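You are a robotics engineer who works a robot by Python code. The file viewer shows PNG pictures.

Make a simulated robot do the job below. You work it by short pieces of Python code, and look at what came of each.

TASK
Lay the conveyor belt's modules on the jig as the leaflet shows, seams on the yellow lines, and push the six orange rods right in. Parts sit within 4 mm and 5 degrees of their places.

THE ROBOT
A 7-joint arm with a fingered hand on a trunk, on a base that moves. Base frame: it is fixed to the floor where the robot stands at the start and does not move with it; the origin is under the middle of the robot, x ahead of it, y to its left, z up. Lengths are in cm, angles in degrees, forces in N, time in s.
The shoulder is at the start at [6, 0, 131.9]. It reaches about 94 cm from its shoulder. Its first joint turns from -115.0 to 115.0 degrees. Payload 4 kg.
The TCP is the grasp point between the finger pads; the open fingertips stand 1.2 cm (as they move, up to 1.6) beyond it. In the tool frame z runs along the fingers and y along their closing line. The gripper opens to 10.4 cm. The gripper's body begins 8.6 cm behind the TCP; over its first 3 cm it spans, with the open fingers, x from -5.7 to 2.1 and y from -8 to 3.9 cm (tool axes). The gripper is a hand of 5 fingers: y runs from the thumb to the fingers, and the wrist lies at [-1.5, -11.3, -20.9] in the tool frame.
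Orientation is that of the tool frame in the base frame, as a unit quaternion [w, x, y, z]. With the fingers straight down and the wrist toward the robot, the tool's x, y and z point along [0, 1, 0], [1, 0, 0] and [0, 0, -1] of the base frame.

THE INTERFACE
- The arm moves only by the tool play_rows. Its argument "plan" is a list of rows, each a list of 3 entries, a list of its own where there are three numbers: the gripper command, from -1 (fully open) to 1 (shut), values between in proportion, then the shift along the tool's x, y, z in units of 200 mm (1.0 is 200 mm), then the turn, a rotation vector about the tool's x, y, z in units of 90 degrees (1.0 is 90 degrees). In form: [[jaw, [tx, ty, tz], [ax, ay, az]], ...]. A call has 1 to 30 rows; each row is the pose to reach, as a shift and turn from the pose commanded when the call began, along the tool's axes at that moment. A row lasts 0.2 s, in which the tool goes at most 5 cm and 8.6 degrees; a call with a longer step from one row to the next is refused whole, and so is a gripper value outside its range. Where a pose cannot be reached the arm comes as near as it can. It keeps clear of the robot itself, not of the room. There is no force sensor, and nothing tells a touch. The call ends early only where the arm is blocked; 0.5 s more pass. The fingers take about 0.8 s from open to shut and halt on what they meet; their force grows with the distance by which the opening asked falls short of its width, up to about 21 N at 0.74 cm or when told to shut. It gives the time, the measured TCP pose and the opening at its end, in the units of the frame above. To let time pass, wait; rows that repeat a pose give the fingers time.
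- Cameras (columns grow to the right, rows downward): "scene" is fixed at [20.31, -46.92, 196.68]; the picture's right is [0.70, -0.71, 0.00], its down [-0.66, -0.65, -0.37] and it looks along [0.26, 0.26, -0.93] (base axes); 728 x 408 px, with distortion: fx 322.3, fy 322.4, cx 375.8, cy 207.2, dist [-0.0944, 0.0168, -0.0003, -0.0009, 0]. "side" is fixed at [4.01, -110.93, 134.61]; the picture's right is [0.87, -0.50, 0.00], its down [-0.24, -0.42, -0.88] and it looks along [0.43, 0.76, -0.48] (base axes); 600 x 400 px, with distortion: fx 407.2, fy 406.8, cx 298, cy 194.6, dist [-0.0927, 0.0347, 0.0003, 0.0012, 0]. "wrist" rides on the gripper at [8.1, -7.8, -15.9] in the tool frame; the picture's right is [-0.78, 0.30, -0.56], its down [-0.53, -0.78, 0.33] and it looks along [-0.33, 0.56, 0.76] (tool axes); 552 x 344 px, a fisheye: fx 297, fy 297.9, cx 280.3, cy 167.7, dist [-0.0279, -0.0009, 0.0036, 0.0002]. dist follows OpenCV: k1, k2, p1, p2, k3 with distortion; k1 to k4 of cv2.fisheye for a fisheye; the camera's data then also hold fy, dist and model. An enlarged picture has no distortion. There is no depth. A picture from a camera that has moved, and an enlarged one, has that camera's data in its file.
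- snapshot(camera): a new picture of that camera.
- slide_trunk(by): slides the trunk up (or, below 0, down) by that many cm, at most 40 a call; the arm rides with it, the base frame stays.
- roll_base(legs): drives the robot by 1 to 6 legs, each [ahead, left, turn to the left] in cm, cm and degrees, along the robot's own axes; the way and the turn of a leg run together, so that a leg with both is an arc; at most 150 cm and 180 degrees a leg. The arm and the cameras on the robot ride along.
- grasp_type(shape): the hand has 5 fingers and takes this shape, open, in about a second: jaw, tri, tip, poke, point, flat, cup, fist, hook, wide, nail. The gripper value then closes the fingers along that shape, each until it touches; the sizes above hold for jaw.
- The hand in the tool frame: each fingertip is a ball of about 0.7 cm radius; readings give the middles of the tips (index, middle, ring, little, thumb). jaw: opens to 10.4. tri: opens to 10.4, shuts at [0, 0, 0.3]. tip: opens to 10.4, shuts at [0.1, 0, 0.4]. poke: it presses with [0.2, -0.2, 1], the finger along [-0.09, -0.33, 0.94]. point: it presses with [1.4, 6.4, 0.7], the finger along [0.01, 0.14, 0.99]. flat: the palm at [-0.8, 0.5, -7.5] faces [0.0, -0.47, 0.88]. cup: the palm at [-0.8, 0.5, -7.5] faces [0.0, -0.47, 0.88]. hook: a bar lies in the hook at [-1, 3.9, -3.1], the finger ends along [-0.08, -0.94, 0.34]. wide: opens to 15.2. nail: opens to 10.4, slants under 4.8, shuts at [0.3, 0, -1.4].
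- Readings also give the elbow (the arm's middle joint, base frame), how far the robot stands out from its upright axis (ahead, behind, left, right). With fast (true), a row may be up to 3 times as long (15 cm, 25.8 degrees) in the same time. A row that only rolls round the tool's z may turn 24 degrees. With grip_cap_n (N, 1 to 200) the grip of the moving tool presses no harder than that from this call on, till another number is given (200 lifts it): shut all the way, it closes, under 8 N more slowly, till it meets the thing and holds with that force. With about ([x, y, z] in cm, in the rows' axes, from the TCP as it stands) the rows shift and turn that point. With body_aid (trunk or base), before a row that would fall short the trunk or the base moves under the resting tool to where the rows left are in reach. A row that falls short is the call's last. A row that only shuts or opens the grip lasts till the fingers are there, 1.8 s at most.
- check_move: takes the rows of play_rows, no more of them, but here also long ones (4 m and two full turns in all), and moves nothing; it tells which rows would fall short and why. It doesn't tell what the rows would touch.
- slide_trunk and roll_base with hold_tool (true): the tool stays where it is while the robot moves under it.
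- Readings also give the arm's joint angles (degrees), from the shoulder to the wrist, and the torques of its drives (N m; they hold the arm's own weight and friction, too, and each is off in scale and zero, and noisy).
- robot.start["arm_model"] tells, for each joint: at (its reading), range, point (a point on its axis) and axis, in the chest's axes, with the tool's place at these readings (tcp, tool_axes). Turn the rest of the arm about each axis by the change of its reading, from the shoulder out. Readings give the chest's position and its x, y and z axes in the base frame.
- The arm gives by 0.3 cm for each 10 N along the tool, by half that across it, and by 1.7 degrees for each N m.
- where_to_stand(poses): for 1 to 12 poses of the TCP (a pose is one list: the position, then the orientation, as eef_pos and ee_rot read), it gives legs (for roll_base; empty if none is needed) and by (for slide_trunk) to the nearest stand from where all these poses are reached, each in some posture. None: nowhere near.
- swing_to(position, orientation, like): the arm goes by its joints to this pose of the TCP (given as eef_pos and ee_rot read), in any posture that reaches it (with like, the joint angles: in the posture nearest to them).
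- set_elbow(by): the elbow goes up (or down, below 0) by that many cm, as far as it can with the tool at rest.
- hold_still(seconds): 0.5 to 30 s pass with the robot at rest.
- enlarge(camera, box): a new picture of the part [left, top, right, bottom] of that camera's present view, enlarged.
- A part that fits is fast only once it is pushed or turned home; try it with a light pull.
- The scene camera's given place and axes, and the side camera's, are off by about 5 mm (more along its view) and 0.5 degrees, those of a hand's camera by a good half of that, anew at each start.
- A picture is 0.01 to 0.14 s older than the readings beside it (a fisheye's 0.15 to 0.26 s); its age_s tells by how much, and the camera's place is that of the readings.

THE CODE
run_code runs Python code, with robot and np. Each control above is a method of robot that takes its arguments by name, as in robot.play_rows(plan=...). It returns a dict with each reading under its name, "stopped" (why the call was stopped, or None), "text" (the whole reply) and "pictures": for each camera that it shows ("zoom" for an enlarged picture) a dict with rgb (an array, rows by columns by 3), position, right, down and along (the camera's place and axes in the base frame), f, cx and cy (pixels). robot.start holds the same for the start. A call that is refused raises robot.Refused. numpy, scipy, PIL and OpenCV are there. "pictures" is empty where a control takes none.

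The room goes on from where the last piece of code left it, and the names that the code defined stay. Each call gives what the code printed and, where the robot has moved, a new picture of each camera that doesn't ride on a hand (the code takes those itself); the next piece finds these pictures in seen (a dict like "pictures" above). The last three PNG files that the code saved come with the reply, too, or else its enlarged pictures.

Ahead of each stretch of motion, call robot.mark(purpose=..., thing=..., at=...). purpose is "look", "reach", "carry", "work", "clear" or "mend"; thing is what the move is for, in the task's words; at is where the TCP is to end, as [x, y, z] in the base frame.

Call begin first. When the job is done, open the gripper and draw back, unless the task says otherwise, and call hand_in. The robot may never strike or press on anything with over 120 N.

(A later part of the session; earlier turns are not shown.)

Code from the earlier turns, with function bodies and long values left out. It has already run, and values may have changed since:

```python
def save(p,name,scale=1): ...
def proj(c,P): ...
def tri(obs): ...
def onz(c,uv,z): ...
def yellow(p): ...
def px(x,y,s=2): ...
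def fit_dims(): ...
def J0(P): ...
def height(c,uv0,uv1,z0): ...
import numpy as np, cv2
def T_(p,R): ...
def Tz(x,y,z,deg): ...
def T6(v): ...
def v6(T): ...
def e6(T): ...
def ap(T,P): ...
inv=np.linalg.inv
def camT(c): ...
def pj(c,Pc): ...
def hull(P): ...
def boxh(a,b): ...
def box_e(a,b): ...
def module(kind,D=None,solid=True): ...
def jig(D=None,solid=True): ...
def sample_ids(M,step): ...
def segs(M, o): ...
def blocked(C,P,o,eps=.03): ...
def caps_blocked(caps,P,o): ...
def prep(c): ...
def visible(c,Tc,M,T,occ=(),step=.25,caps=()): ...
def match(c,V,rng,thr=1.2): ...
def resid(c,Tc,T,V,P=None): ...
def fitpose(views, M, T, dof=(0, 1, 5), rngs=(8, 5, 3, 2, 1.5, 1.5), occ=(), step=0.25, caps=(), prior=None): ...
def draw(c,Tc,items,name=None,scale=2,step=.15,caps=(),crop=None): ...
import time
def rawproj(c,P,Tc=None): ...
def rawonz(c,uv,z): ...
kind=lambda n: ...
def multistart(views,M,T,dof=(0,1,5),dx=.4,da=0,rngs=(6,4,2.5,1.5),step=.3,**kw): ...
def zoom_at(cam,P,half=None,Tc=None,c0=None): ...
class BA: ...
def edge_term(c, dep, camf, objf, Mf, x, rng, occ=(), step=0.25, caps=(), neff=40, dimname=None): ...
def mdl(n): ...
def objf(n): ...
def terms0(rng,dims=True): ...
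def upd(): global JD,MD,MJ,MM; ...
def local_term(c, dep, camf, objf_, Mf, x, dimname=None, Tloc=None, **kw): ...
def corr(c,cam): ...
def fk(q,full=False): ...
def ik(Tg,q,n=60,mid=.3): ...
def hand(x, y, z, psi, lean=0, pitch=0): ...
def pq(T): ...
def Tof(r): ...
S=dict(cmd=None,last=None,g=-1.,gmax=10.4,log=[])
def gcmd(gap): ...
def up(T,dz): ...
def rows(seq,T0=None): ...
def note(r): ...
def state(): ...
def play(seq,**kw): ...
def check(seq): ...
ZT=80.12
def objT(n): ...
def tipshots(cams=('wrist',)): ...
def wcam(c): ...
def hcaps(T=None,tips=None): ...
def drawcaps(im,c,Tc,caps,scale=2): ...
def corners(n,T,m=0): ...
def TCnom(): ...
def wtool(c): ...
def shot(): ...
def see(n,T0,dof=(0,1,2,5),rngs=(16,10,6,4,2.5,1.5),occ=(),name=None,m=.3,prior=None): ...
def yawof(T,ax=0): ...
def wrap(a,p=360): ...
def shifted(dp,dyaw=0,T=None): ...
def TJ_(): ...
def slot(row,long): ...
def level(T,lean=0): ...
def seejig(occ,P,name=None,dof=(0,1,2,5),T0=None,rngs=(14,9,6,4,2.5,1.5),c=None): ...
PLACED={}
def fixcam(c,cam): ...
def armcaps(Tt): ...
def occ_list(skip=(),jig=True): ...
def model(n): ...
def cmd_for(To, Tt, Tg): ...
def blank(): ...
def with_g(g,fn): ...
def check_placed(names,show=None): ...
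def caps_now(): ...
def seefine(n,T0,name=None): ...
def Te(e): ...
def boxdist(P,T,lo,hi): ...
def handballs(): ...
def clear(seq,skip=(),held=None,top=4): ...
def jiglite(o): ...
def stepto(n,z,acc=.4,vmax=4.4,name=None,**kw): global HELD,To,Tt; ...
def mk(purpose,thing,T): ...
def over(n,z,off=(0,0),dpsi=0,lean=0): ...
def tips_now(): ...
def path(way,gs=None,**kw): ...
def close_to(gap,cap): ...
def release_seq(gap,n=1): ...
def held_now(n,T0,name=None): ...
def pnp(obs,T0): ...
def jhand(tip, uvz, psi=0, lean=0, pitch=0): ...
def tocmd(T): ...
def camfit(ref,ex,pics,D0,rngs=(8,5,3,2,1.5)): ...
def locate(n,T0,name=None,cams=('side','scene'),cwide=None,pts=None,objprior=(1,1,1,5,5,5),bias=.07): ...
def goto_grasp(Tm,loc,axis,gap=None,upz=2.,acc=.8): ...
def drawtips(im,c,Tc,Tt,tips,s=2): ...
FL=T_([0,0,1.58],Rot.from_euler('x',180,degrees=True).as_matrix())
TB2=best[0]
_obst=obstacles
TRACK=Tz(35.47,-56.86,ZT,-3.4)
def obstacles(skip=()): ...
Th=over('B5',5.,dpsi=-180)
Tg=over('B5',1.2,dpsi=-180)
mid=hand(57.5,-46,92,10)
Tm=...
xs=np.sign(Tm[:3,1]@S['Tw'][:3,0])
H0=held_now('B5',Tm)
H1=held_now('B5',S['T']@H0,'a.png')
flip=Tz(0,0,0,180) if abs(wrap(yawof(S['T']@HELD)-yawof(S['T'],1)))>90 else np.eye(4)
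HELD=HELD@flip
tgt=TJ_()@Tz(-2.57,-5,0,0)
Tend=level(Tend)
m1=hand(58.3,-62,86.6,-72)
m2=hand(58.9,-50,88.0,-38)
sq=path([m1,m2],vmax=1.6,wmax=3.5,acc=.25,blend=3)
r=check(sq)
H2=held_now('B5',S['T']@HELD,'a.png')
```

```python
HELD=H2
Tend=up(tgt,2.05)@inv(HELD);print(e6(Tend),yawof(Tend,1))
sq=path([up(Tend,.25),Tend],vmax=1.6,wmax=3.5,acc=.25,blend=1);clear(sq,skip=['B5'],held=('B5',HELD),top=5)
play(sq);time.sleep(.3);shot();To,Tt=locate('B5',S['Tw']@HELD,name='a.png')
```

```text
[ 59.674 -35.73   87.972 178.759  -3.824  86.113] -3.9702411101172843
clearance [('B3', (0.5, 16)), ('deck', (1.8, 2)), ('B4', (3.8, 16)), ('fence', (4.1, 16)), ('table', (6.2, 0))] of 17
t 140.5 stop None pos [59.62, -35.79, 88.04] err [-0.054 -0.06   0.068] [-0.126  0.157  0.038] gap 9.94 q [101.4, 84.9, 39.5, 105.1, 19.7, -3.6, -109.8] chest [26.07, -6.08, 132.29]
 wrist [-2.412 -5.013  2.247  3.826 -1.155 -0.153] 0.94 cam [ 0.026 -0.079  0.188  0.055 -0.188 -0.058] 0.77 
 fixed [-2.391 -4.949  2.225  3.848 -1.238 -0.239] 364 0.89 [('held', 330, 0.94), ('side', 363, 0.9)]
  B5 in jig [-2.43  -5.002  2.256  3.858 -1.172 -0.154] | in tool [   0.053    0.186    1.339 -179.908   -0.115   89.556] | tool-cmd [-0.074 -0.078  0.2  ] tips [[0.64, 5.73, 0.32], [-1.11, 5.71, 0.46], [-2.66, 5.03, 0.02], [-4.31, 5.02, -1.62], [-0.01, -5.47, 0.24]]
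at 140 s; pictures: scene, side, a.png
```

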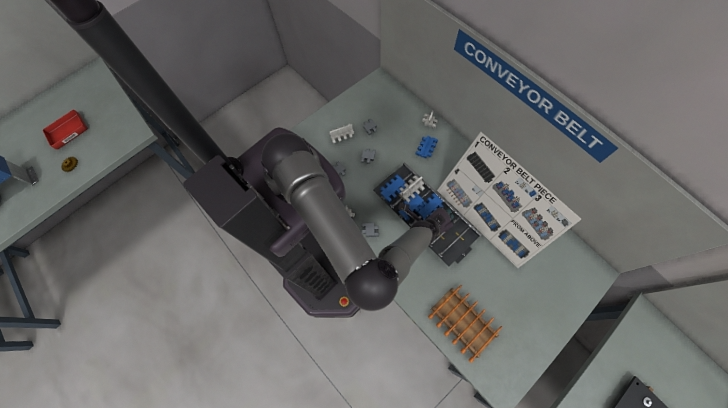

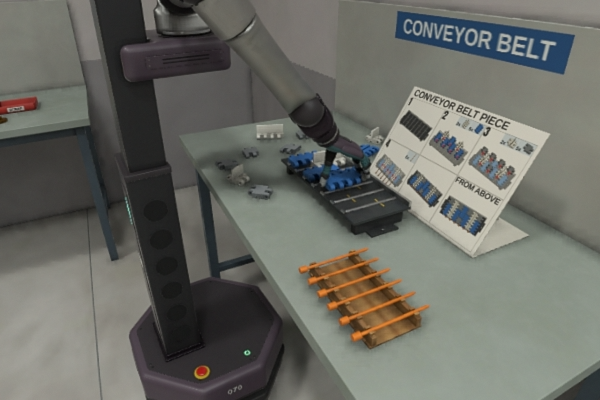

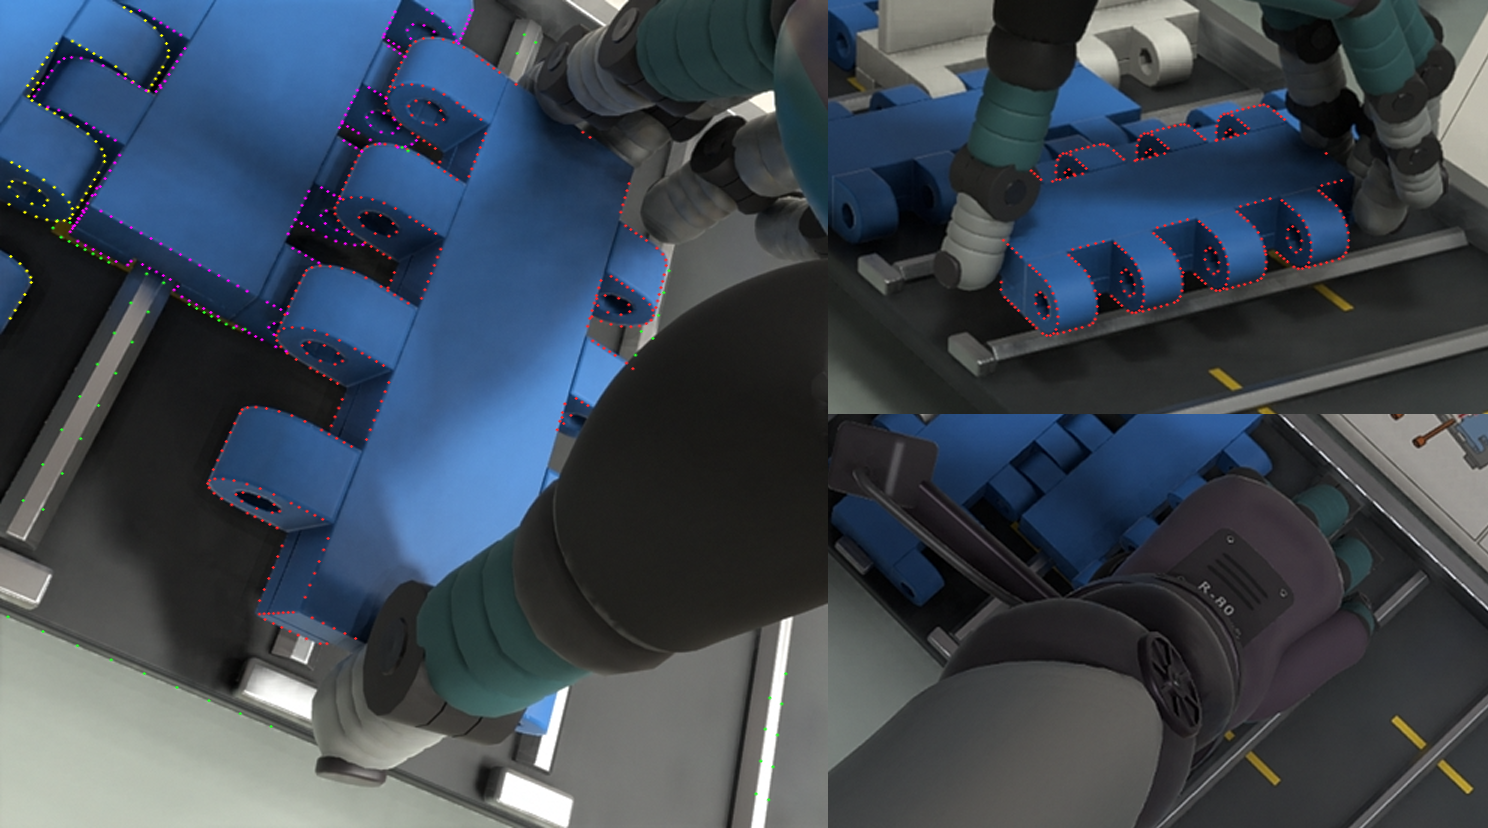

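```python
print(check_placed(['B3','B4']))
tgt=TJ_()@Tz(-2.62,-5,0,0)
stepto('B5',1.75,acc=.2,vmax=.6,name='a.png')
```

```text
B3 [ 2.347 -0.009  0.019 -0.143  0.086 -0.399] {'n': 559, 'inl': 0.6, 'rms': 0.31, 'sc': 262.9440657786296}
B4 [-2.628  5.031  0.002  0.01   0.058  0.155] {'n': 477, 'inl': 0.83, 'rms': 0.32, 'sc': 313.18614535735264}
{'B3': array([[ 1.   ,  0.007,  0.002,  2.347],
       [-0.007,  1.   ,  0.002, -0.009],
       [-0.001, -0.003,  1.   ,  0.019],
       [ 0.   ,  0.   ,  0.   ,  1.   ]]), 'B4': array([[ 1.   , -0.003,  0.001, -2.628],
       [ 0.003,  1.   , -0.   ,  5.031],
       [-0.001,  0.   ,  1.   ,  0.002],
       [ 0.   ,  0.   ,  0.   ,  1.   ]])}
t 142.1 stop None pos [59.4, -35.6, 87.52] err [-0.118  0.028  0.044] [ 0.044 -0.069 -0.164] gap 9.92 q [101.5, 86.0, 40.1, 106.9, 17.7, -9.6, -110.7] chest [26.08, -6.08, 132.3]
 wrist [-2.582 -4.884  1.695 -0.218 -0.236 -0.965] 0.94 cam [ 0.081  0.06   0.078  0.12  -0.165 -0.067] 0.79 
 fixed [-2.57  -4.845  1.695 -0.512 -0.3   -1.037] 354 0.85 [('held', 328, 0.93), ('side', 356, 0.88)]
  B5 in jig [-2.591 -4.874  1.713 -0.311 -0.225 -0.976] | in tool [  0.107   0.207   1.324 179.505  -0.015  90.348] | tool-cmd [-0.066 -0.012  0.147] tips [[0.59, 5.86, 0.36], [-1.11, 5.71, 0.46], [-2.66, 5.03, 0.02], [-4.31, 5.02, -1.62], [0.1, -5.48, 0.36]]
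at 142 s; pictures: scene, side, a.png
```

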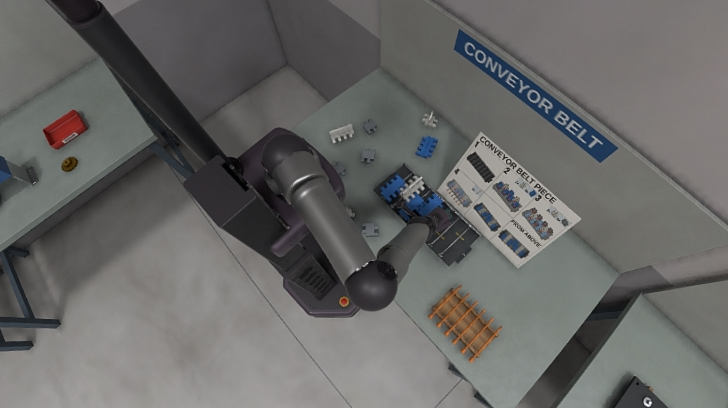

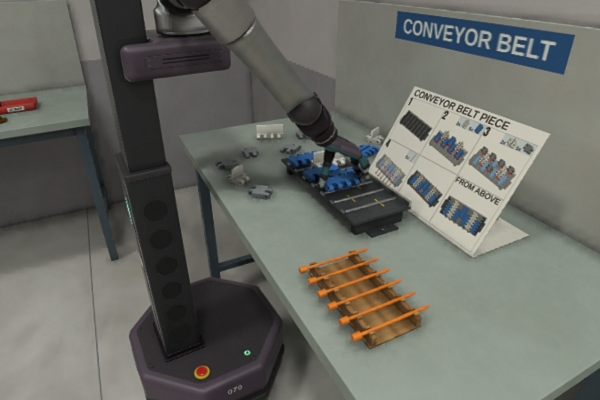

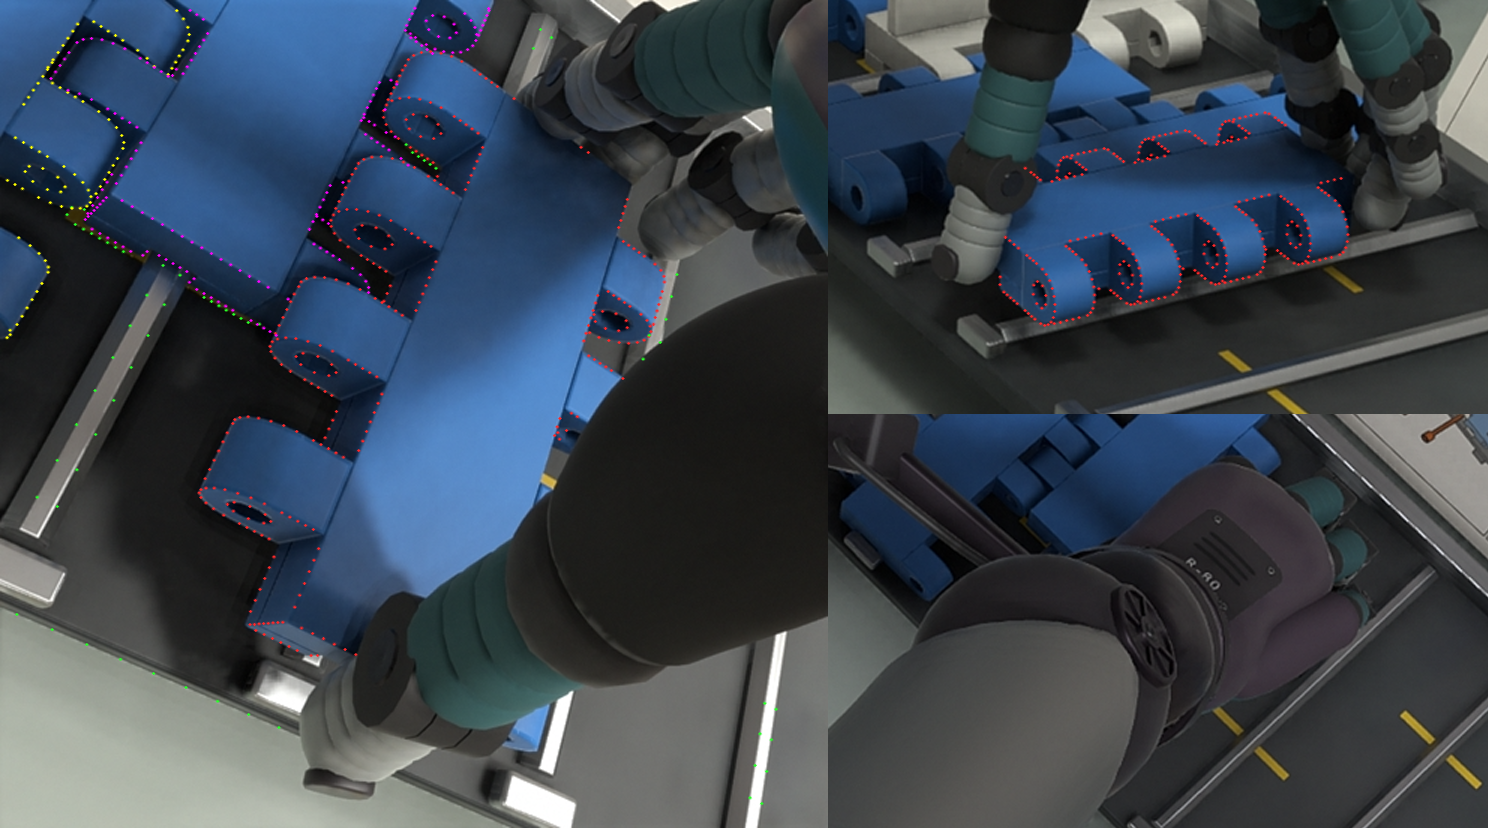

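```python
tgt=TJ_()@Tz(-2.67,-5.02,0,0)
HELD=inv(Tt)@To
play(path([cmd_for(To,Tt,up(tgt,1.62)),cmd_for(To,Tt,up(tgt,.8))],acc=.15,vmax=.4,wmax=1.5,blend=.1))
time.sleep(.3);shot();To,Tt=locate('B5',S['Tw']@HELD,name='a.png')
```

```text
t 143.5 stop None pos [59.34, -35.82, 86.67] err [-0.095 -0.035  0.106] [ 0.133  0.116 -0.083] gap 9.78 q [100.7, 86.5, 39.0, 105.1, 17.4, -7.8, -110.8] chest [26.08, -6.08, 132.3]
 wrist [-2.697 -5.066  1.025 -0.088  1.079  0.664] 0.93 cam [ 0.023 -0.129  0.288 -0.085 -0.129 -0.102] 0.79 
 fixed [-2.675 -5.012  0.859  0.06   0.885  0.592] 358 0.87 [('held', 306, 0.93), ('side', 357, 0.87)]
  B5 in jig [-2.728 -5.088  0.905 -0.015  0.984  0.676] | in tool [  0.028   0.157   1.378 179.586  -0.803  89.752] | tool-cmd [-0.067  0.005  0.308] tips [[0.57, 5.82, 0.28], [-1.11, 5.71, 0.46], [-2.66, 5.03, 0.02], [-4.31, 5.02, -1.62], [0.04, -5.48, 0.26]]
at 144 s; pictures: scene, side, a.png
```

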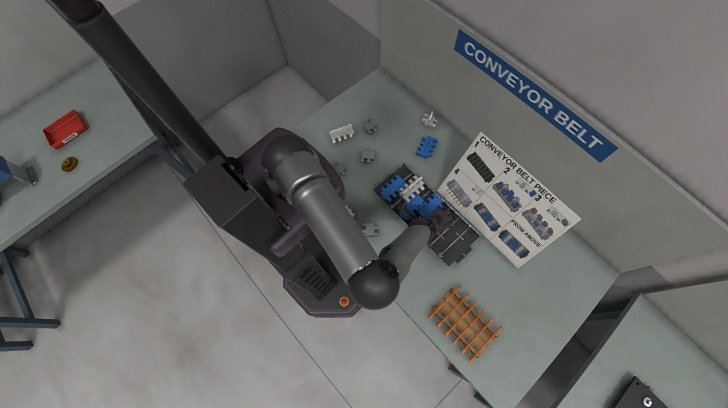

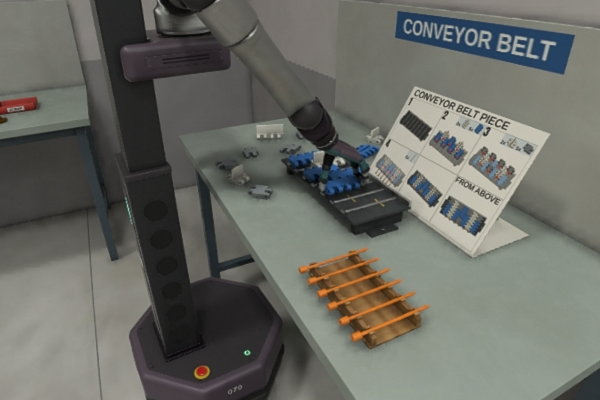

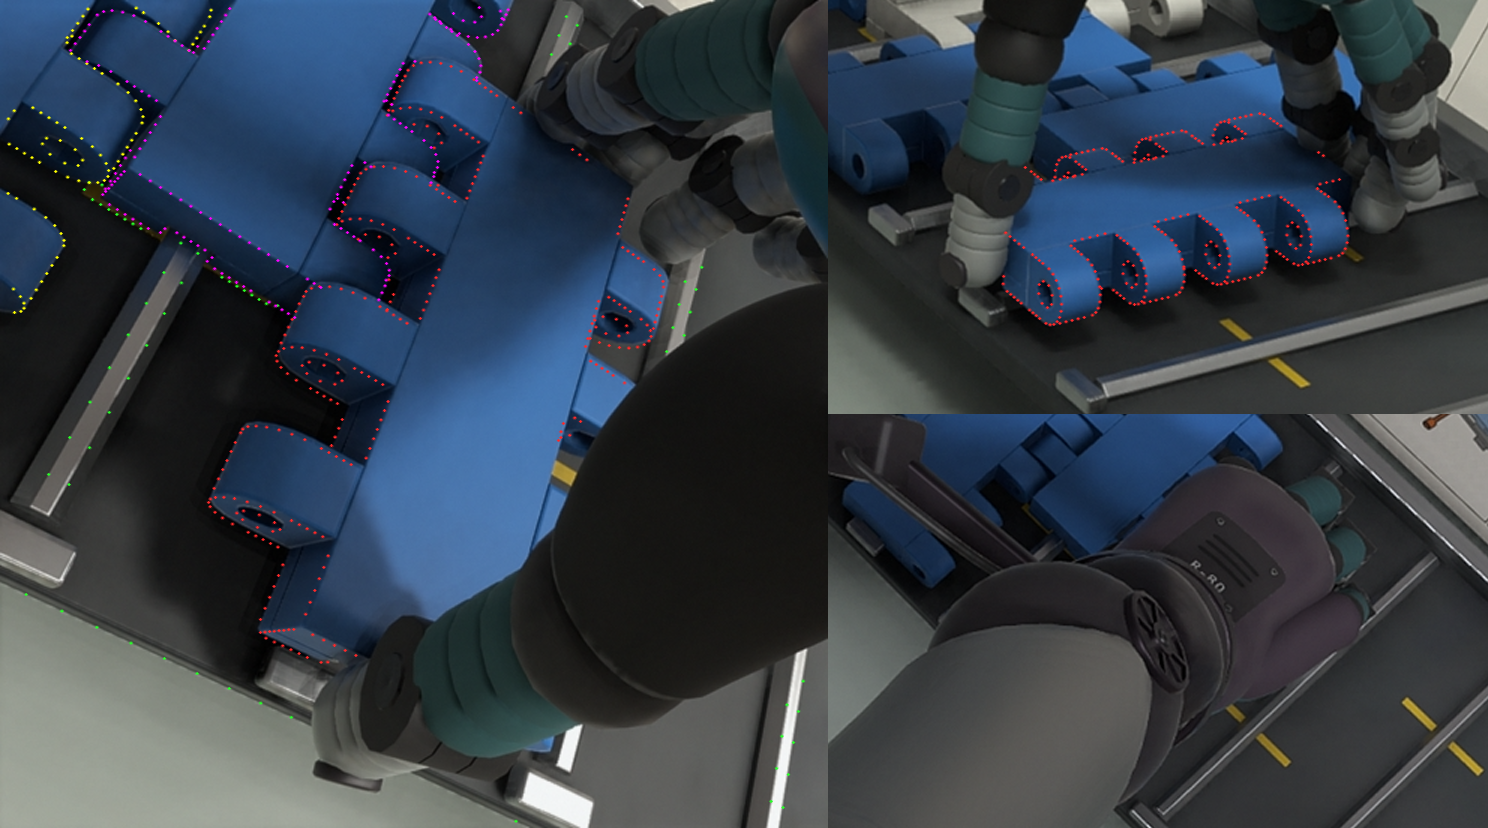

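```python
HELD=inv(Tt)@To
tgt=TJ_()@Tz(-2.42,-5.02,0,0.2)
play(path([cmd_for(To,Tt,up(tgt,.62)),cmd_for(To,Tt,up(tgt,.3))],acc=.15,vmax=.3,wmax=1.5,blend=.1))
time.sleep(.3);shot();o=check_placed(['B3','B4']);PLACED['B3']=Tz(*o['B3'][:2,3],0,yawof(o['B3']));To,Tt=locate('B5',S['Tw']@HELD,name='a.png')
```

```text
t 145.2 stop None pos [59.61, -35.75, 86.04] err [-0.113 -0.017  0.084] [ 0.069  0.375 -0.097] gap 9.72 q [101.5, 88.7, 39.7, 104.4, 16.2, -8.6, -111.1] chest [26.06, -6.08, 132.3]
B3 [2.467 0.002 0.003 0.101 0.099 0.555] {'n': 534, 'inl': 0.67, 'rms': 0.32, 'sc': 286.04407471318126}
B4 [-2.627  5.032  0.001 -0.014  0.036  0.119] {'n': 465, 'inl': 0.85, 'rms': 0.32, 'sc': 311.9336490241375}
 wrist [-2.363 -5.076  0.226 -0.385  0.184  0.229] 0.85 cam [ 0.116  0.115  0.029 -0.03  -0.122 -0.07 ] 0.77 
 fixed [-2.347 -5.035  0.245 -0.394  0.051  0.13 ] 351 0.8 [('held', 274, 0.87), ('side', 351, 0.79)]
  B5 in jig [-2.371 -5.059  0.26  -0.37   0.171  0.245] | in tool [  0.048   0.172   1.236 179.342  -0.83   89.638] | tool-cmd [-0.031 -0.051  0.125] tips [[0.57, 5.82, 0.28], [-1.11, 5.71, 0.46], [-2.66, 5.03, 0.02], [-4.31, 5.02, -1.62], [0.04, -5.48, 0.26]]
at 145 s; pictures: scene, side, a.png
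```

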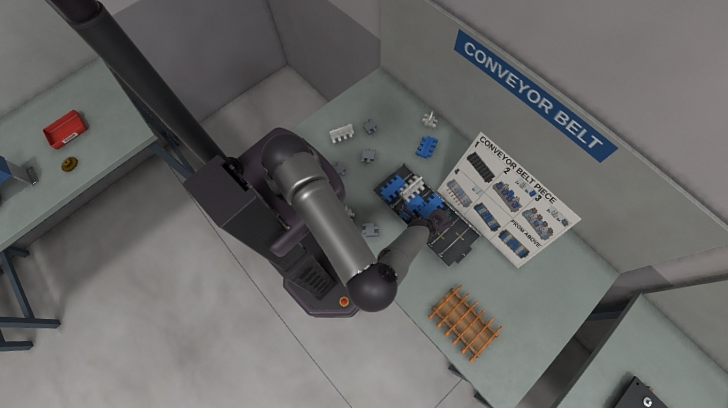

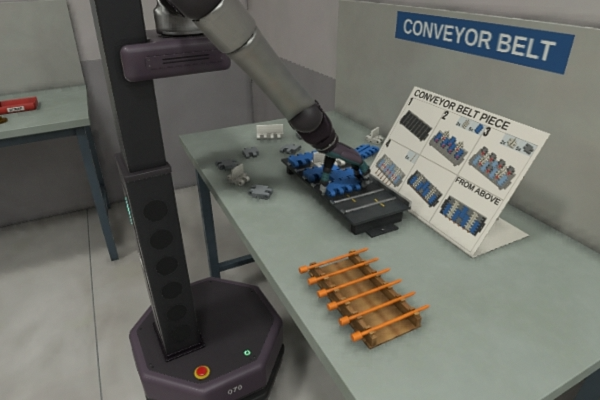

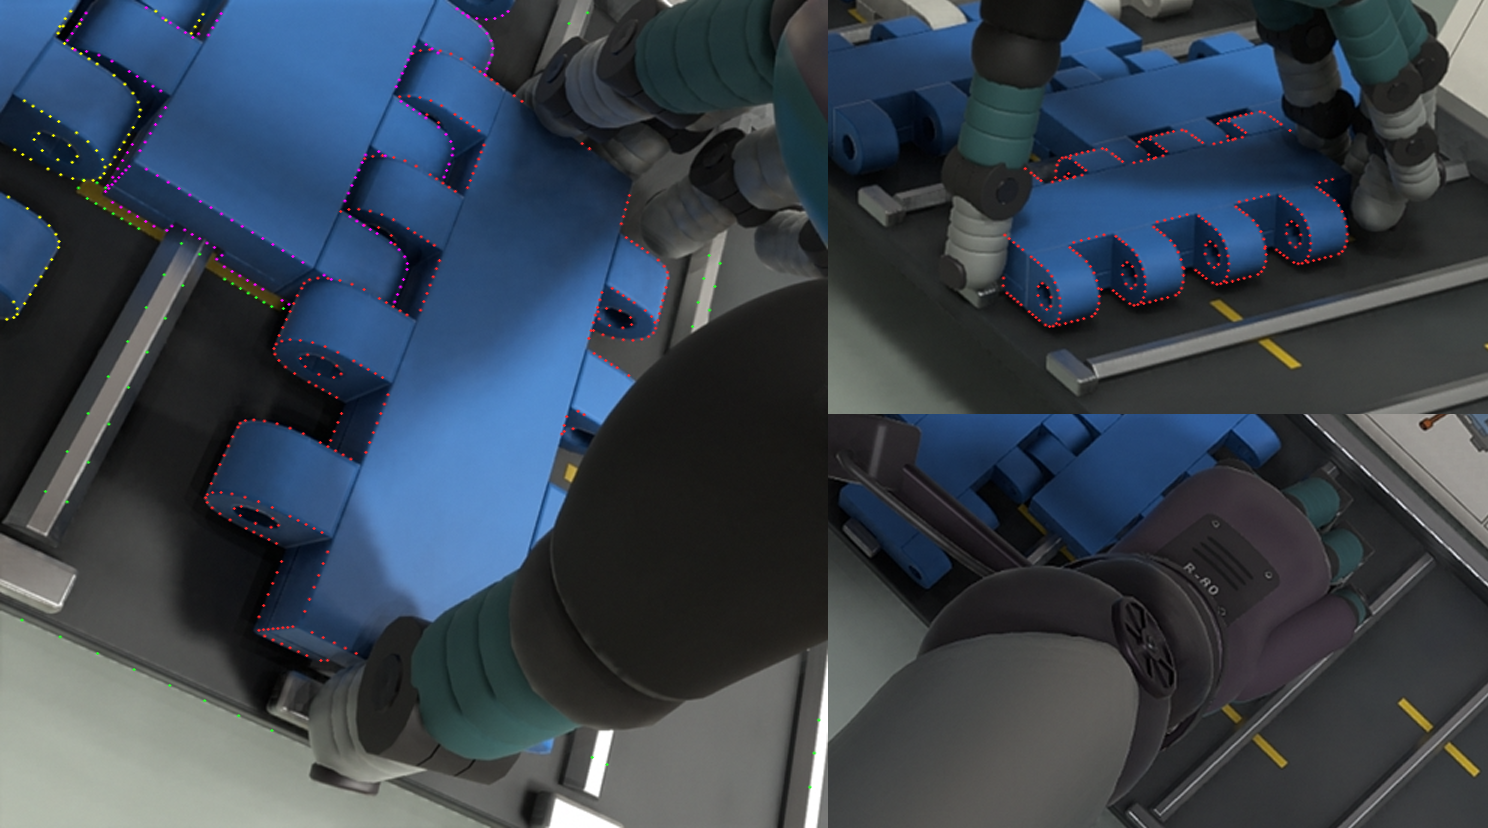

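```python
HELD=inv(Tt)@To
tgt=TJ_()@Tz(-2.55,-5.02,0,0.1)
play(path([cmd_for(To,Tt,up(tgt,.13))],acc=.15,vmax=.3,wmax=1.5))
mk('clear','long blue module',up(S['cmd'],5))
play(release_seq(11.2))
time.sleep(.3);shot();PLACED['B5']=Tz(-2.55,-5.02,0,0);o=check_placed(['B3','B4','B5'])
To,Tt=locate('B5',TJ_()@PLACED['B5'],name='a.png')
```

```text
t 146.0 stop None pos [59.6, -35.75, 85.94] err [ 0.058 -0.058  0.115] [0.106 0.309 0.13 ] gap 9.72 q [101.7, 88.8, 39.7, 104.3, 16.1, -8.1, -111.1] chest [26.06, -6.07, 132.3]
t 147.4 stop None pos [59.41, -35.66, 85.82] err [-0.132  0.032 -0.005] [0.18  0.065 0.051] gap 11.21 q [102.0, 89.2, 39.7, 104.1, 15.8, -8.0, -111.3] chest [26.07, -6.08, 132.29]
B3 [ 2.44  -0.003  0.002  0.062 -0.021  0.335] {'n': 444, 'inl': 0.85, 'rms': 0.29, 'sc': 319.79047071296685}
B4 [-2.625  5.029  0.    -0.041  0.061  0.11 ] {'n': 441, 'inl': 0.84, 'rms': 0.3, 'sc': 302.8900592625493}
B5 [-2.542 -4.876 -0.066  0.139 -0.065  0.306] {'n': 358, 'inl': 0.77, 'rms': 0.28, 'sc': 238.5122815058525}
 wrist [-2.617 -5.019 -0.018  0.013  0.116  0.484] 0.9 cam [-0.042  0.041  0.051 -0.04  -0.012 -0.098] 0.79 
 fixed [-2.622 -4.989 -0.004  0.229  0.029  0.383] 391 0.78 [('held', 293, 0.9), ('side', 391, 0.75)]
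  B5 in jig [-2.636 -5.002  0.005  0.122  0.071  0.496] | in tool [  0.058   0.046   1.29  179.424  -0.975  89.389] | tool-cmd [ 0.006 -0.047  0.057] tips [[0.66, 6.29, 0.06], [-1.11, 6.35, 0.14], [-2.69, 6.32, -0.19], [-4.39, 5.89, -2.02], [0.05, -6.46, -0.02]]
at 147 s; pictures: scene, side, a.png
```

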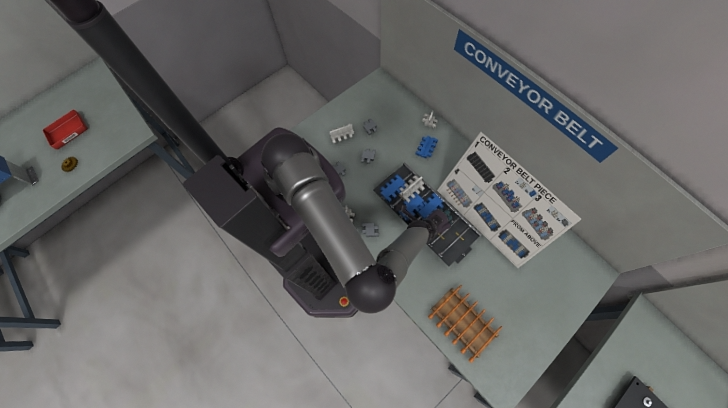

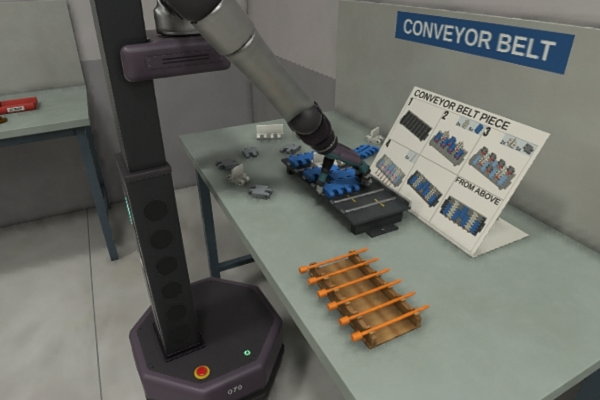

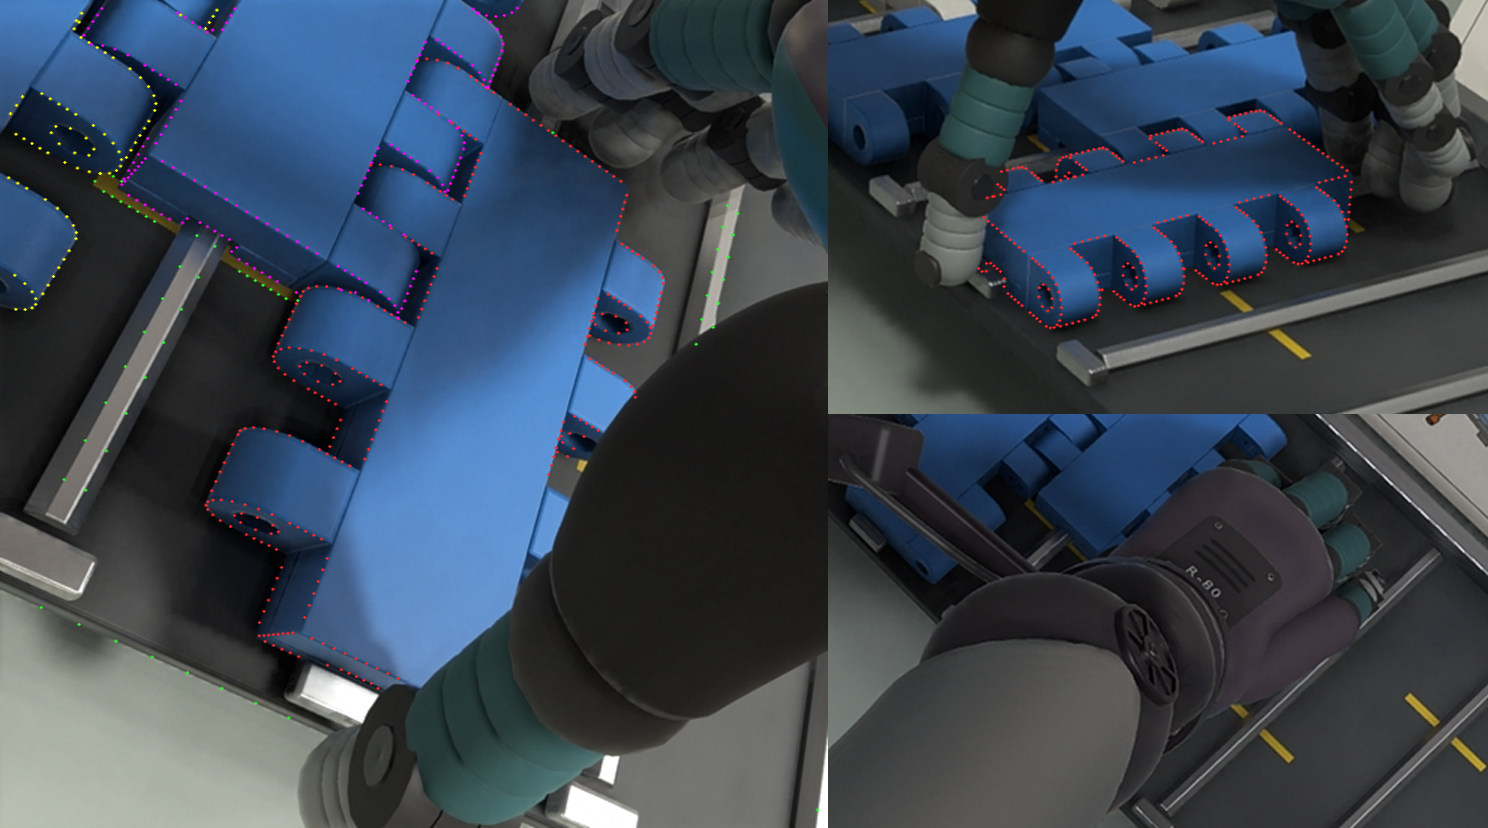

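```python
PLACED['B5']=Tz(-2.61,-5.0,0,.3);PLACED['B3']=Tz(2.44,0,0,.3);PLACED['B4']=Tz(-2.625,5.03,0,.12)
FB=Tz(86.287,-11.52,ZT,20.32)   # upright frame on the table, y to the left
def pinch(F,uvz,lean,tip=(0.05,0,.36)):
    T=hand(0,0,0,0,lean);T[:3,3]=np.array(uvz)-T[:3,:3]@np.array(tip);return F@T
def flipway(F,shift=(-1.5,13.)):
    W=[]
    for a,lift,s in[(0,0,0),(15,0,0),(30,.1,.02),(45,.7,.15),(60,1.2,.4),(75,1.2,.68),(90,1.1,.9),(100,.9,.98),(110,.6,1)]:
        r=np.radians(a);B=np.array([-2.5-.79*r,.79+lift]);A=B+5*np.array([np.cos(r),np.sin(r)])
        W.append(pinch(F,[-.63+shift[0]*s,A[0]+shift[1]*s,A[1]+.05],-48+a))
    return W
W=flipway(FB,(0,15.))
q=np.array(S['last']['joint angles']);CH=T_(S['last']['chest position'],np.eye(3))
for T in [up(W[0],4)]+W:
    q,e=ik(inv(CH)@T,q);print(T[:3,3].round(1),q.round(0),round(e,2),'wrist',ap(T,[-1.5,-11.3,-20.9]).round(1),'cam',ap(T,[8.6,-8.6,-17]).round(1))
sq=[(0,up(S['cmd'],6)),(0,hand(72,-20,94,10,-20)),(0,up(W[0],4))]+[(0,T) for T in W]
r=check(sq);clear(sq[3:],skip=['B2'],top=6)
```

```text
[84.7 -9.2 85.2] [ -6.  85.   4.  90.  34. -56. -68.] 0.0 wrist [ 69.1   0.5 100.3] cam [70.3  5.1 90.2]
[84.7 -9.2 81.2] [-24.  94. -15.  84.  42. -45. -50.] 0.0 wrist [69.1  0.5 96.3] cam [70.3  5.1 86.2]
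[84.9 -9.6 82.6] [-17.  86. -15.  89.  19. -37. -30.] 0.0 wrist [ 70.8  -4.  100.9] cam [71.1  2.9 92.2]
[ 85.1 -10.1  83.9] [ -0.  80.  -6.  90.  -7. -31. -18.] 0.0 wrist [ 72.7  -9.3 104.3] cam [72.3 -0.5 97.4]
[84.8 -9.3 85.6] [ 19.  78.  11.  89. -31. -20.  -9.] 0.0 wrist [ 74.3 -13.6 106.5] cam [ 73.4  -3.4 102.1]
[83.9 -7.  86.8] [ 42.  86.  37.  86. -45.  -1. -13.] 0.0 wrist [ 75.4 -16.4 107. ] cam [ 74.2  -5.4 105.2]
[83.  -4.5 87.3] [ 51.  97.  50.  81. -28.  14. -36.] 0.0 wrist [ 76.2 -18.5 105.2] cam [ 75.   -7.5 106.3]
[82.4 -2.8 87.3] [ 51. 102.  50.  73.  -3.  28. -55.] 0.0 wrist [ 77.1 -20.9 101.8] cam [ 76.1 -10.5 105.7]
[82.3 -2.7 87. ] [ 47. 103.  44.  64.  16.  40. -64.] 0.0 wrist [ 77.8 -22.9  98.7] cam [ 77.1 -13.3 104.2]
[82.6 -3.4 86.4] [ 43. 108.  39.  53.  26.  55. -65.] 0.0 wrist [ 78.7 -25.3  94.9] cam [ 78.3 -16.6 102. ]
12 rows: every row is in reach
fingertips at the last pose, as now bent (base frame): [[88.4, -1.0, 86.9], [88.6, -1.6, 85.3], [88.9, -2.6, 84.1], [89.4, -4.9, 83.5], [76.5, -5.6, 86.4]]
clearance [('leaflet', (-1.0, 8)), ('table', (-0.1, 0)), ('G2', (2.4, 0)), ('WS1', (4.1, 0)), ('WS1fin', (4.1, 0)), ('G1', (5.1, 0))] of 9
at 147 s; pictures: scene, side
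```

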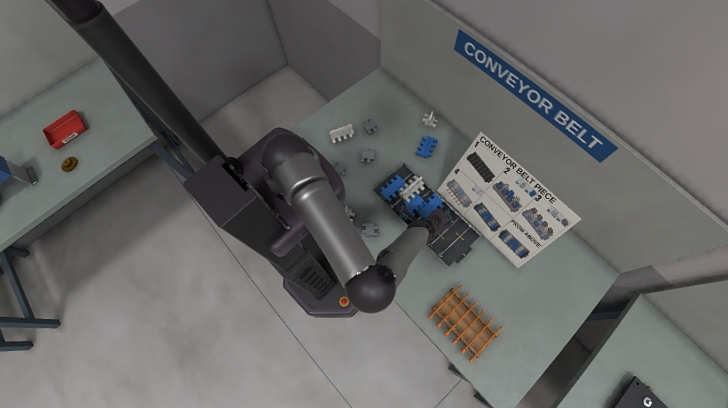

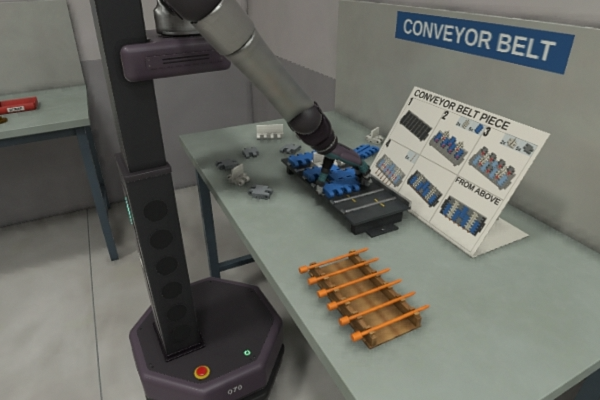

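```python
FE=np.array([84.5,7.5,-5.])
def flipway(F,FE=FE,l0=-48):
    W=[];F0=np.array([F[0,3],F[1,3],yawof(F)])
    for a,lift,s in[(0,0,0),(15,0,0),(30,.15,.02),(45,.7,.15),(60,1.1,.4),(75,1.1,.68),(90,1.0,.9),(100,.8,.98),(110,.6,1)]:
        f=F0+(FE-F0)*s;r=np.radians(a);B=np.array([-2.5-.79*r,.79+lift]);A=B+5*np.array([np.cos(r),np.sin(r)])
        W.append(pinch(Tz(f[0],f[1],F[2,3],f[2]),[-.63,A[0],A[1]+.05],l0+a))
    return W
W=flipway(FB)
q=np.array(S['last']['joint angles'])
for T in [up(W[0],4)]+W:
    q,e=ik(inv(CH)@T,q);print(T[:3,3].round(1),q.round(0),round(e,2),'wrist',ap(T,[-1.5,-11.3,-20.9]).round(1),'cam',ap(T,[8.6,-8.6,-17]).round(1))
Th=W[0].copy();Th[:3,3]+=[0,0,3.5]
sq0=path([up(S['cmd'],3.),hand(63,-32.5,93,0,-4),hand(76,-17,91.5,14,-30),up(Th,1.5),Th],blend=3)
clear(sq0,top=6);r=check(sq0)
sq=[(0,up(S['cmd'],6)),(0,hand(72,-20,94,10,-20)),(0,up(W[0],4))]+[(0,T) for T in W]
r=check(sq);clear(sq[3:],skip=['B2'],top=6)
```

```text
[84.7 -9.2 85.2] [ -6.  85.   4.  90.  34. -56. -68.] 0.0 wrist [ 69.1   0.5 100.3] cam [70.3  5.1 90.2]
[84.7 -9.2 81.2] [-24.  94. -15.  84.  42. -45. -50.] 0.0 wrist [69.1  0.5 96.3] cam [70.3  5.1 86.2]
[84.9 -9.6 82.6] [-17.  86. -15.  89.  19. -37. -30.] 0.0 wrist [ 70.8  -4.  100.9] cam [71.1  2.9 92.2]
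[ 85.2 -10.   84. ] [ -1.  80.  -6.  90.  -6. -30. -18.] 0.0 wrist [ 72.8  -9.1 104.3] cam [72.5 -0.2 97.5]
[85.3 -8.5 85.6] [ 15.  77.   9.  89. -24. -21.  -8.] 0.0 wrist [ 74.6 -12.1 106.5] cam [ 74.4  -1.8 102.1]
[85.1 -5.  86.7] [ 27.  80.  23.  88. -33. -14.  -1.] 0.0 wrist [ 75.  -12.7 106.9] cam [ 75.8  -1.7 105.1]
[84.6 -1.1 87.2] [ 37.  87.  35.  88. -40. -13.   6.] 0.0 wrist [ 73.9 -12.5 105.1] cam [ 76.   -1.6 106.2]
[83.9  1.6 87.2] [ 49. 101.  47.  87. -54.  -9.  13.] 0.0 wrist [ 71.9 -13.  101.7] cam [ 75.1  -3.  105.6]
[83.5  2.1 86.9] [ 62. 119.  60.  84. -38.   4. -19.] 0.0 wrist [ 70.9 -14.3  98.6] cam [ 74.3  -5.3 104.1]
[83.3  1.5 86.4] [ 64. 123.  61.  78.   3.  15. -59.] 0.0 wrist [ 70.4 -16.6  94.9] cam [ 73.8  -8.7 102. ]
clearance [('B3', (0.4, 0)), ('B5', (0.6, 0)), ('deck', (1.2, 0)), ('B2', (1.9, 12)), ('WL2fin', (2.1, 6)), ('fence', (3.2, 9))] of 13
13 rows: every row is in reach
fingertips at the last pose, as now bent (base frame): [[90.5, -6.7, 84.3], [90.9, -7.9, 85.4], [91.2, -8.6, 86.9], [90.7, -8.5, 89.2], [78.7, -11.4, 84.7]]
12 rows: every row is in reach
fingertips at the last pose, as now bent (base frame): [[89.6, 1.2, 86.9], [89.5, 0.6, 85.3], [89.4, -0.5, 84.1], [88.8, -2.8, 83.5], [76.9, 2.0, 86.4]]
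clearance [('table', (-0.1, 0)), ('WL2fin', (2.2, 8)), ('G2', (2.4, 0)), ('fence', (2.8, 8)), ('WS1fin', (3.0, 4)), ('WL2', (3.8, 8))] of 9
at 147 s; pictures: scene, side
```

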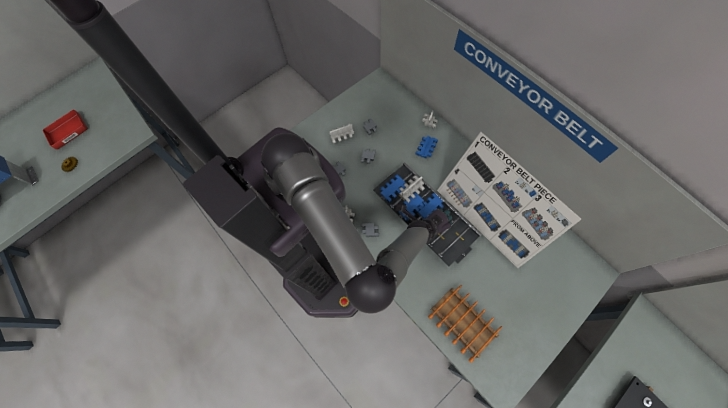

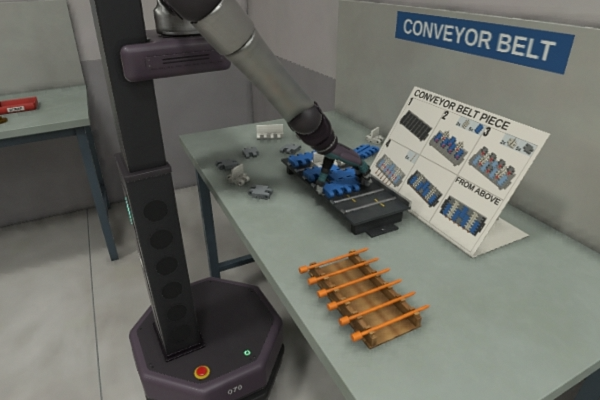

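```python
sq0=path([up(S['cmd'],3.5),hand(62,-33,93.5,0,-2),hand(75,-18,92.5,14,-28),up(Th,1.5),Th],blend=3)
clear(sq0,top=4)
play(sq0[:0]+sq0) if False else None
mk('mend','long blue module lying upside down',W[0])
play(sq0)
r=robot.grasp_type(shape='tip');S['gmax']=10.4;S['g']=-1.;note(r);print(r['fingertips'],r['finger_gap'])
time.sleep(.3);w=shot();save(w,'b.png',2)
Tm=seefine('B2',TB2,'a.png')
```

```text
clearance [('B3', (0.4, 0)), ('B5', (0.6, 0)), ('deck', (1.1, 0)), ('B2', (1.9, 13))] of 14
t 151.5 stop None pos [84.77, -9.31, 84.86] err [ 0.023 -0.135  0.122] [-0.072  0.352  0.124] gap 11.21 q [35.7, 107.7, 49.3, 90.1, 5.3, -72.9, -116.7] chest [26.25, -5.89, 132.42]
[[0.14, 5.71, 0.3], [-0.82, -0.3, -4.46], [-2.49, -0.71, -5.28], [-3.65, -0.96, -5.54], [-0.05, -5.89, 0.2]] 10.21
B2 [  86.431  -11.46    81.667 -179.988    0.136   20.191] {'n': 373, 'inl': 0.88, 'rms': 0.31, 'sc': 273.1242075682192}
at 152 s; pictures: scene, side, b.png, a.png
```

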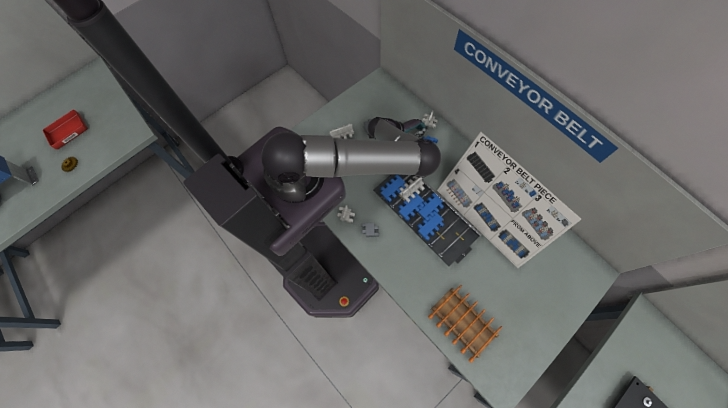

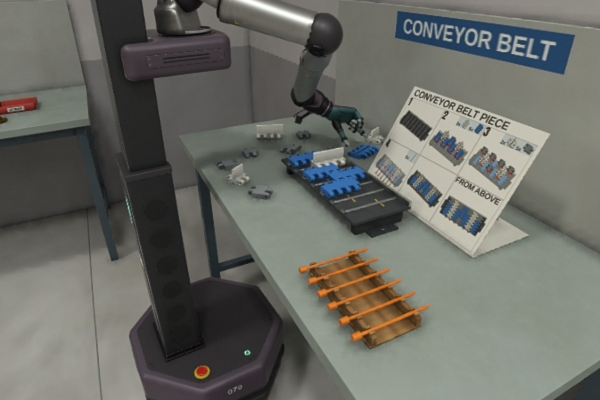

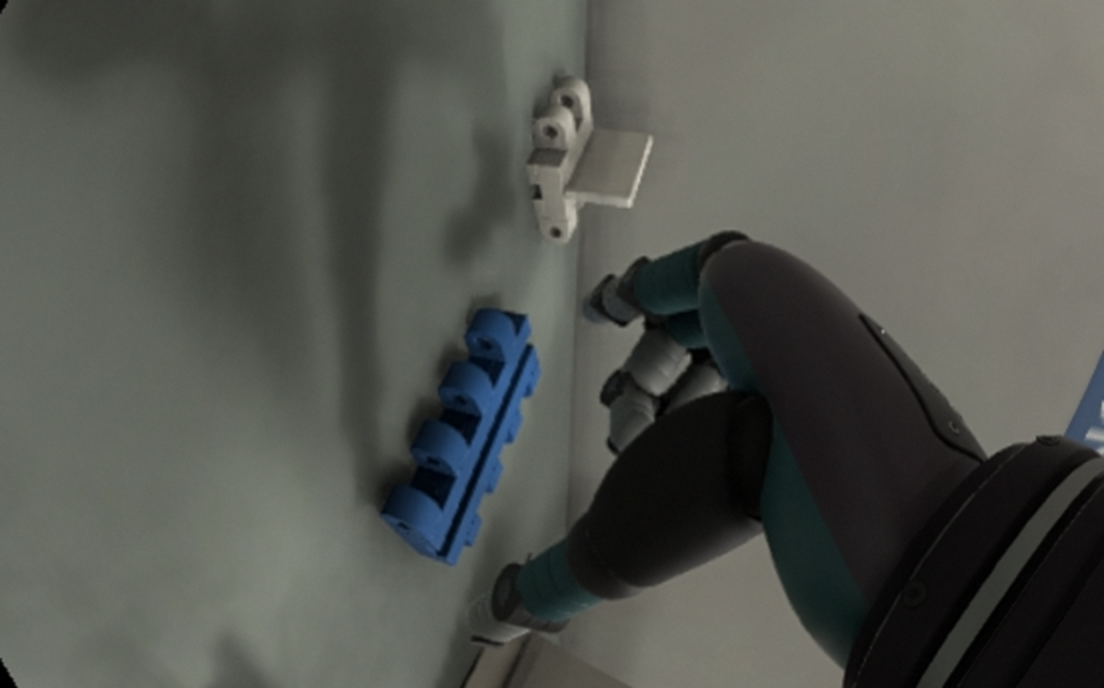

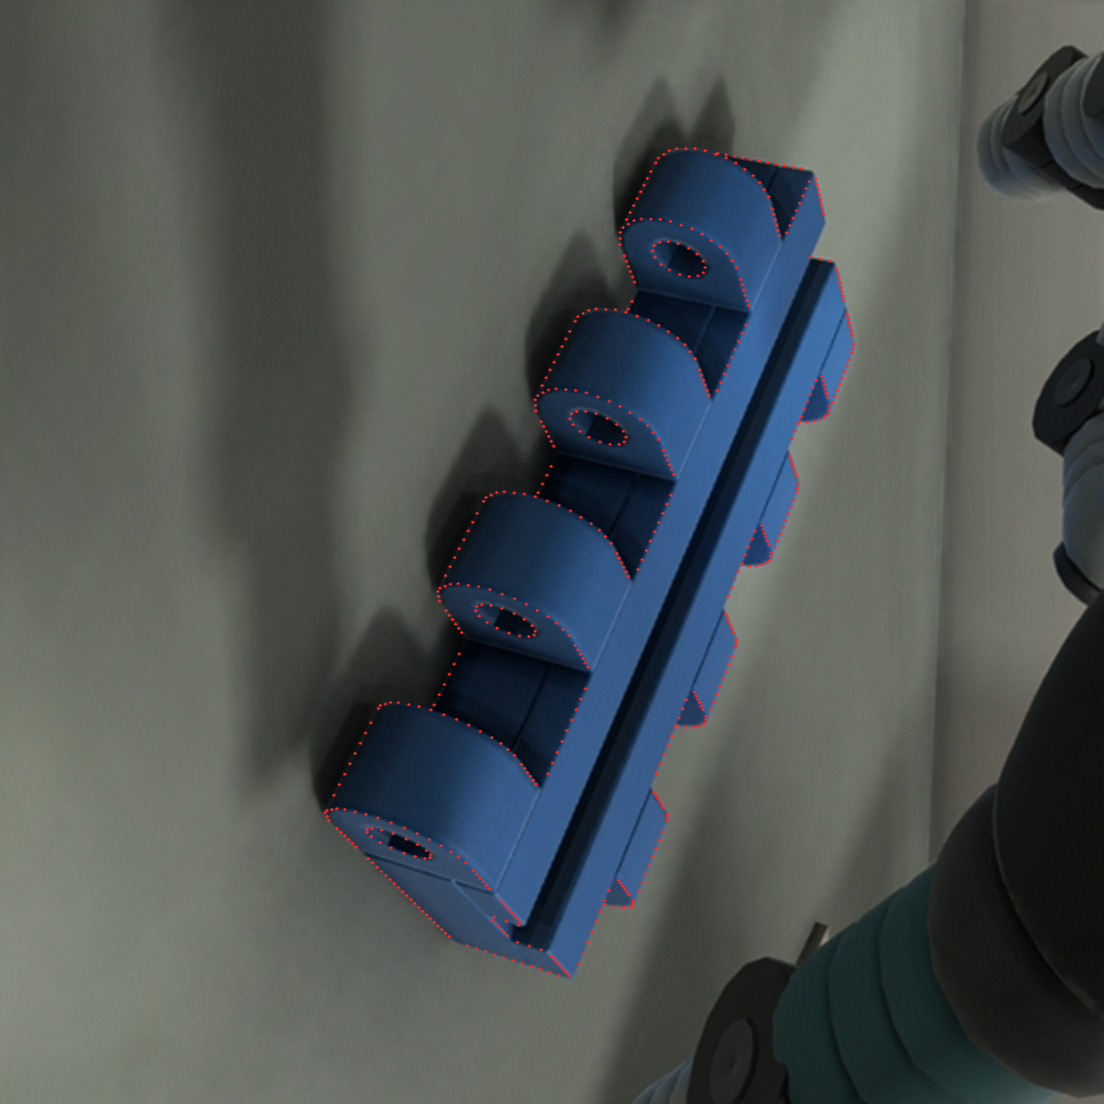

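```python
Fm=Tm@inv(FL);Fm=Tz(*Fm[:3,3],yawof(Fm));print(e6(Fm))
Tg=pinch(Fm,[-.58,2.53,.86],-48,tip=(.05,0,.35))
dp=Tg[:3,3]-S['Tw'][:3,3];dy=wrap(yawof(Tg,1)-yawof(S['Tw'],1));print(dp,dy)
T1=shifted(dp,dy);play(path([up(T1,1.8),T1],acc=.5,blend=1.2,vend=.3))
H=held_now('B2',Tm,'a.png');tp=np.array(S['last']['fingertips']);print('tips in module (upright frame)',ap(FL@inv(H),tp[[0,4]]),S['last']['joint torques'])
z=zoom_at('side',np.array([85.,-9.5,81.5]));save(z,'b.png',1.5)
```

```text
[ 86.428 -11.461  80.087   0.      0.     20.191]
[ 0.098  0.258 -3.55 ] -0.27450224699558134
t 154.3 stop None pos [84.74, -8.99, 81.36] err [-0.105 -0.073  0.172] [ 0.025  0.427 -0.071] gap 10.36 q [31.7, 110.3, 46.2, 83.9, 5.1, -71.1, -112.2] chest [26.18, -5.91, 132.58]
{'n': 293, 'inl': 0.8, 'rms': 0.34, 'sc': 188.28176664226038} in tool [-2.238  0.645  1.852 47.953  0.284 89.96 ]
tips in module (upright frame) [[ 5.095  2.7    1.06 ]
 [-6.525  2.719  1.079]] [-0.24, -17.83, 5.58, 0.72, -0.64, -0.63, -0.16]
at 154 s; pictures: scene, side, a.png, b.png
```

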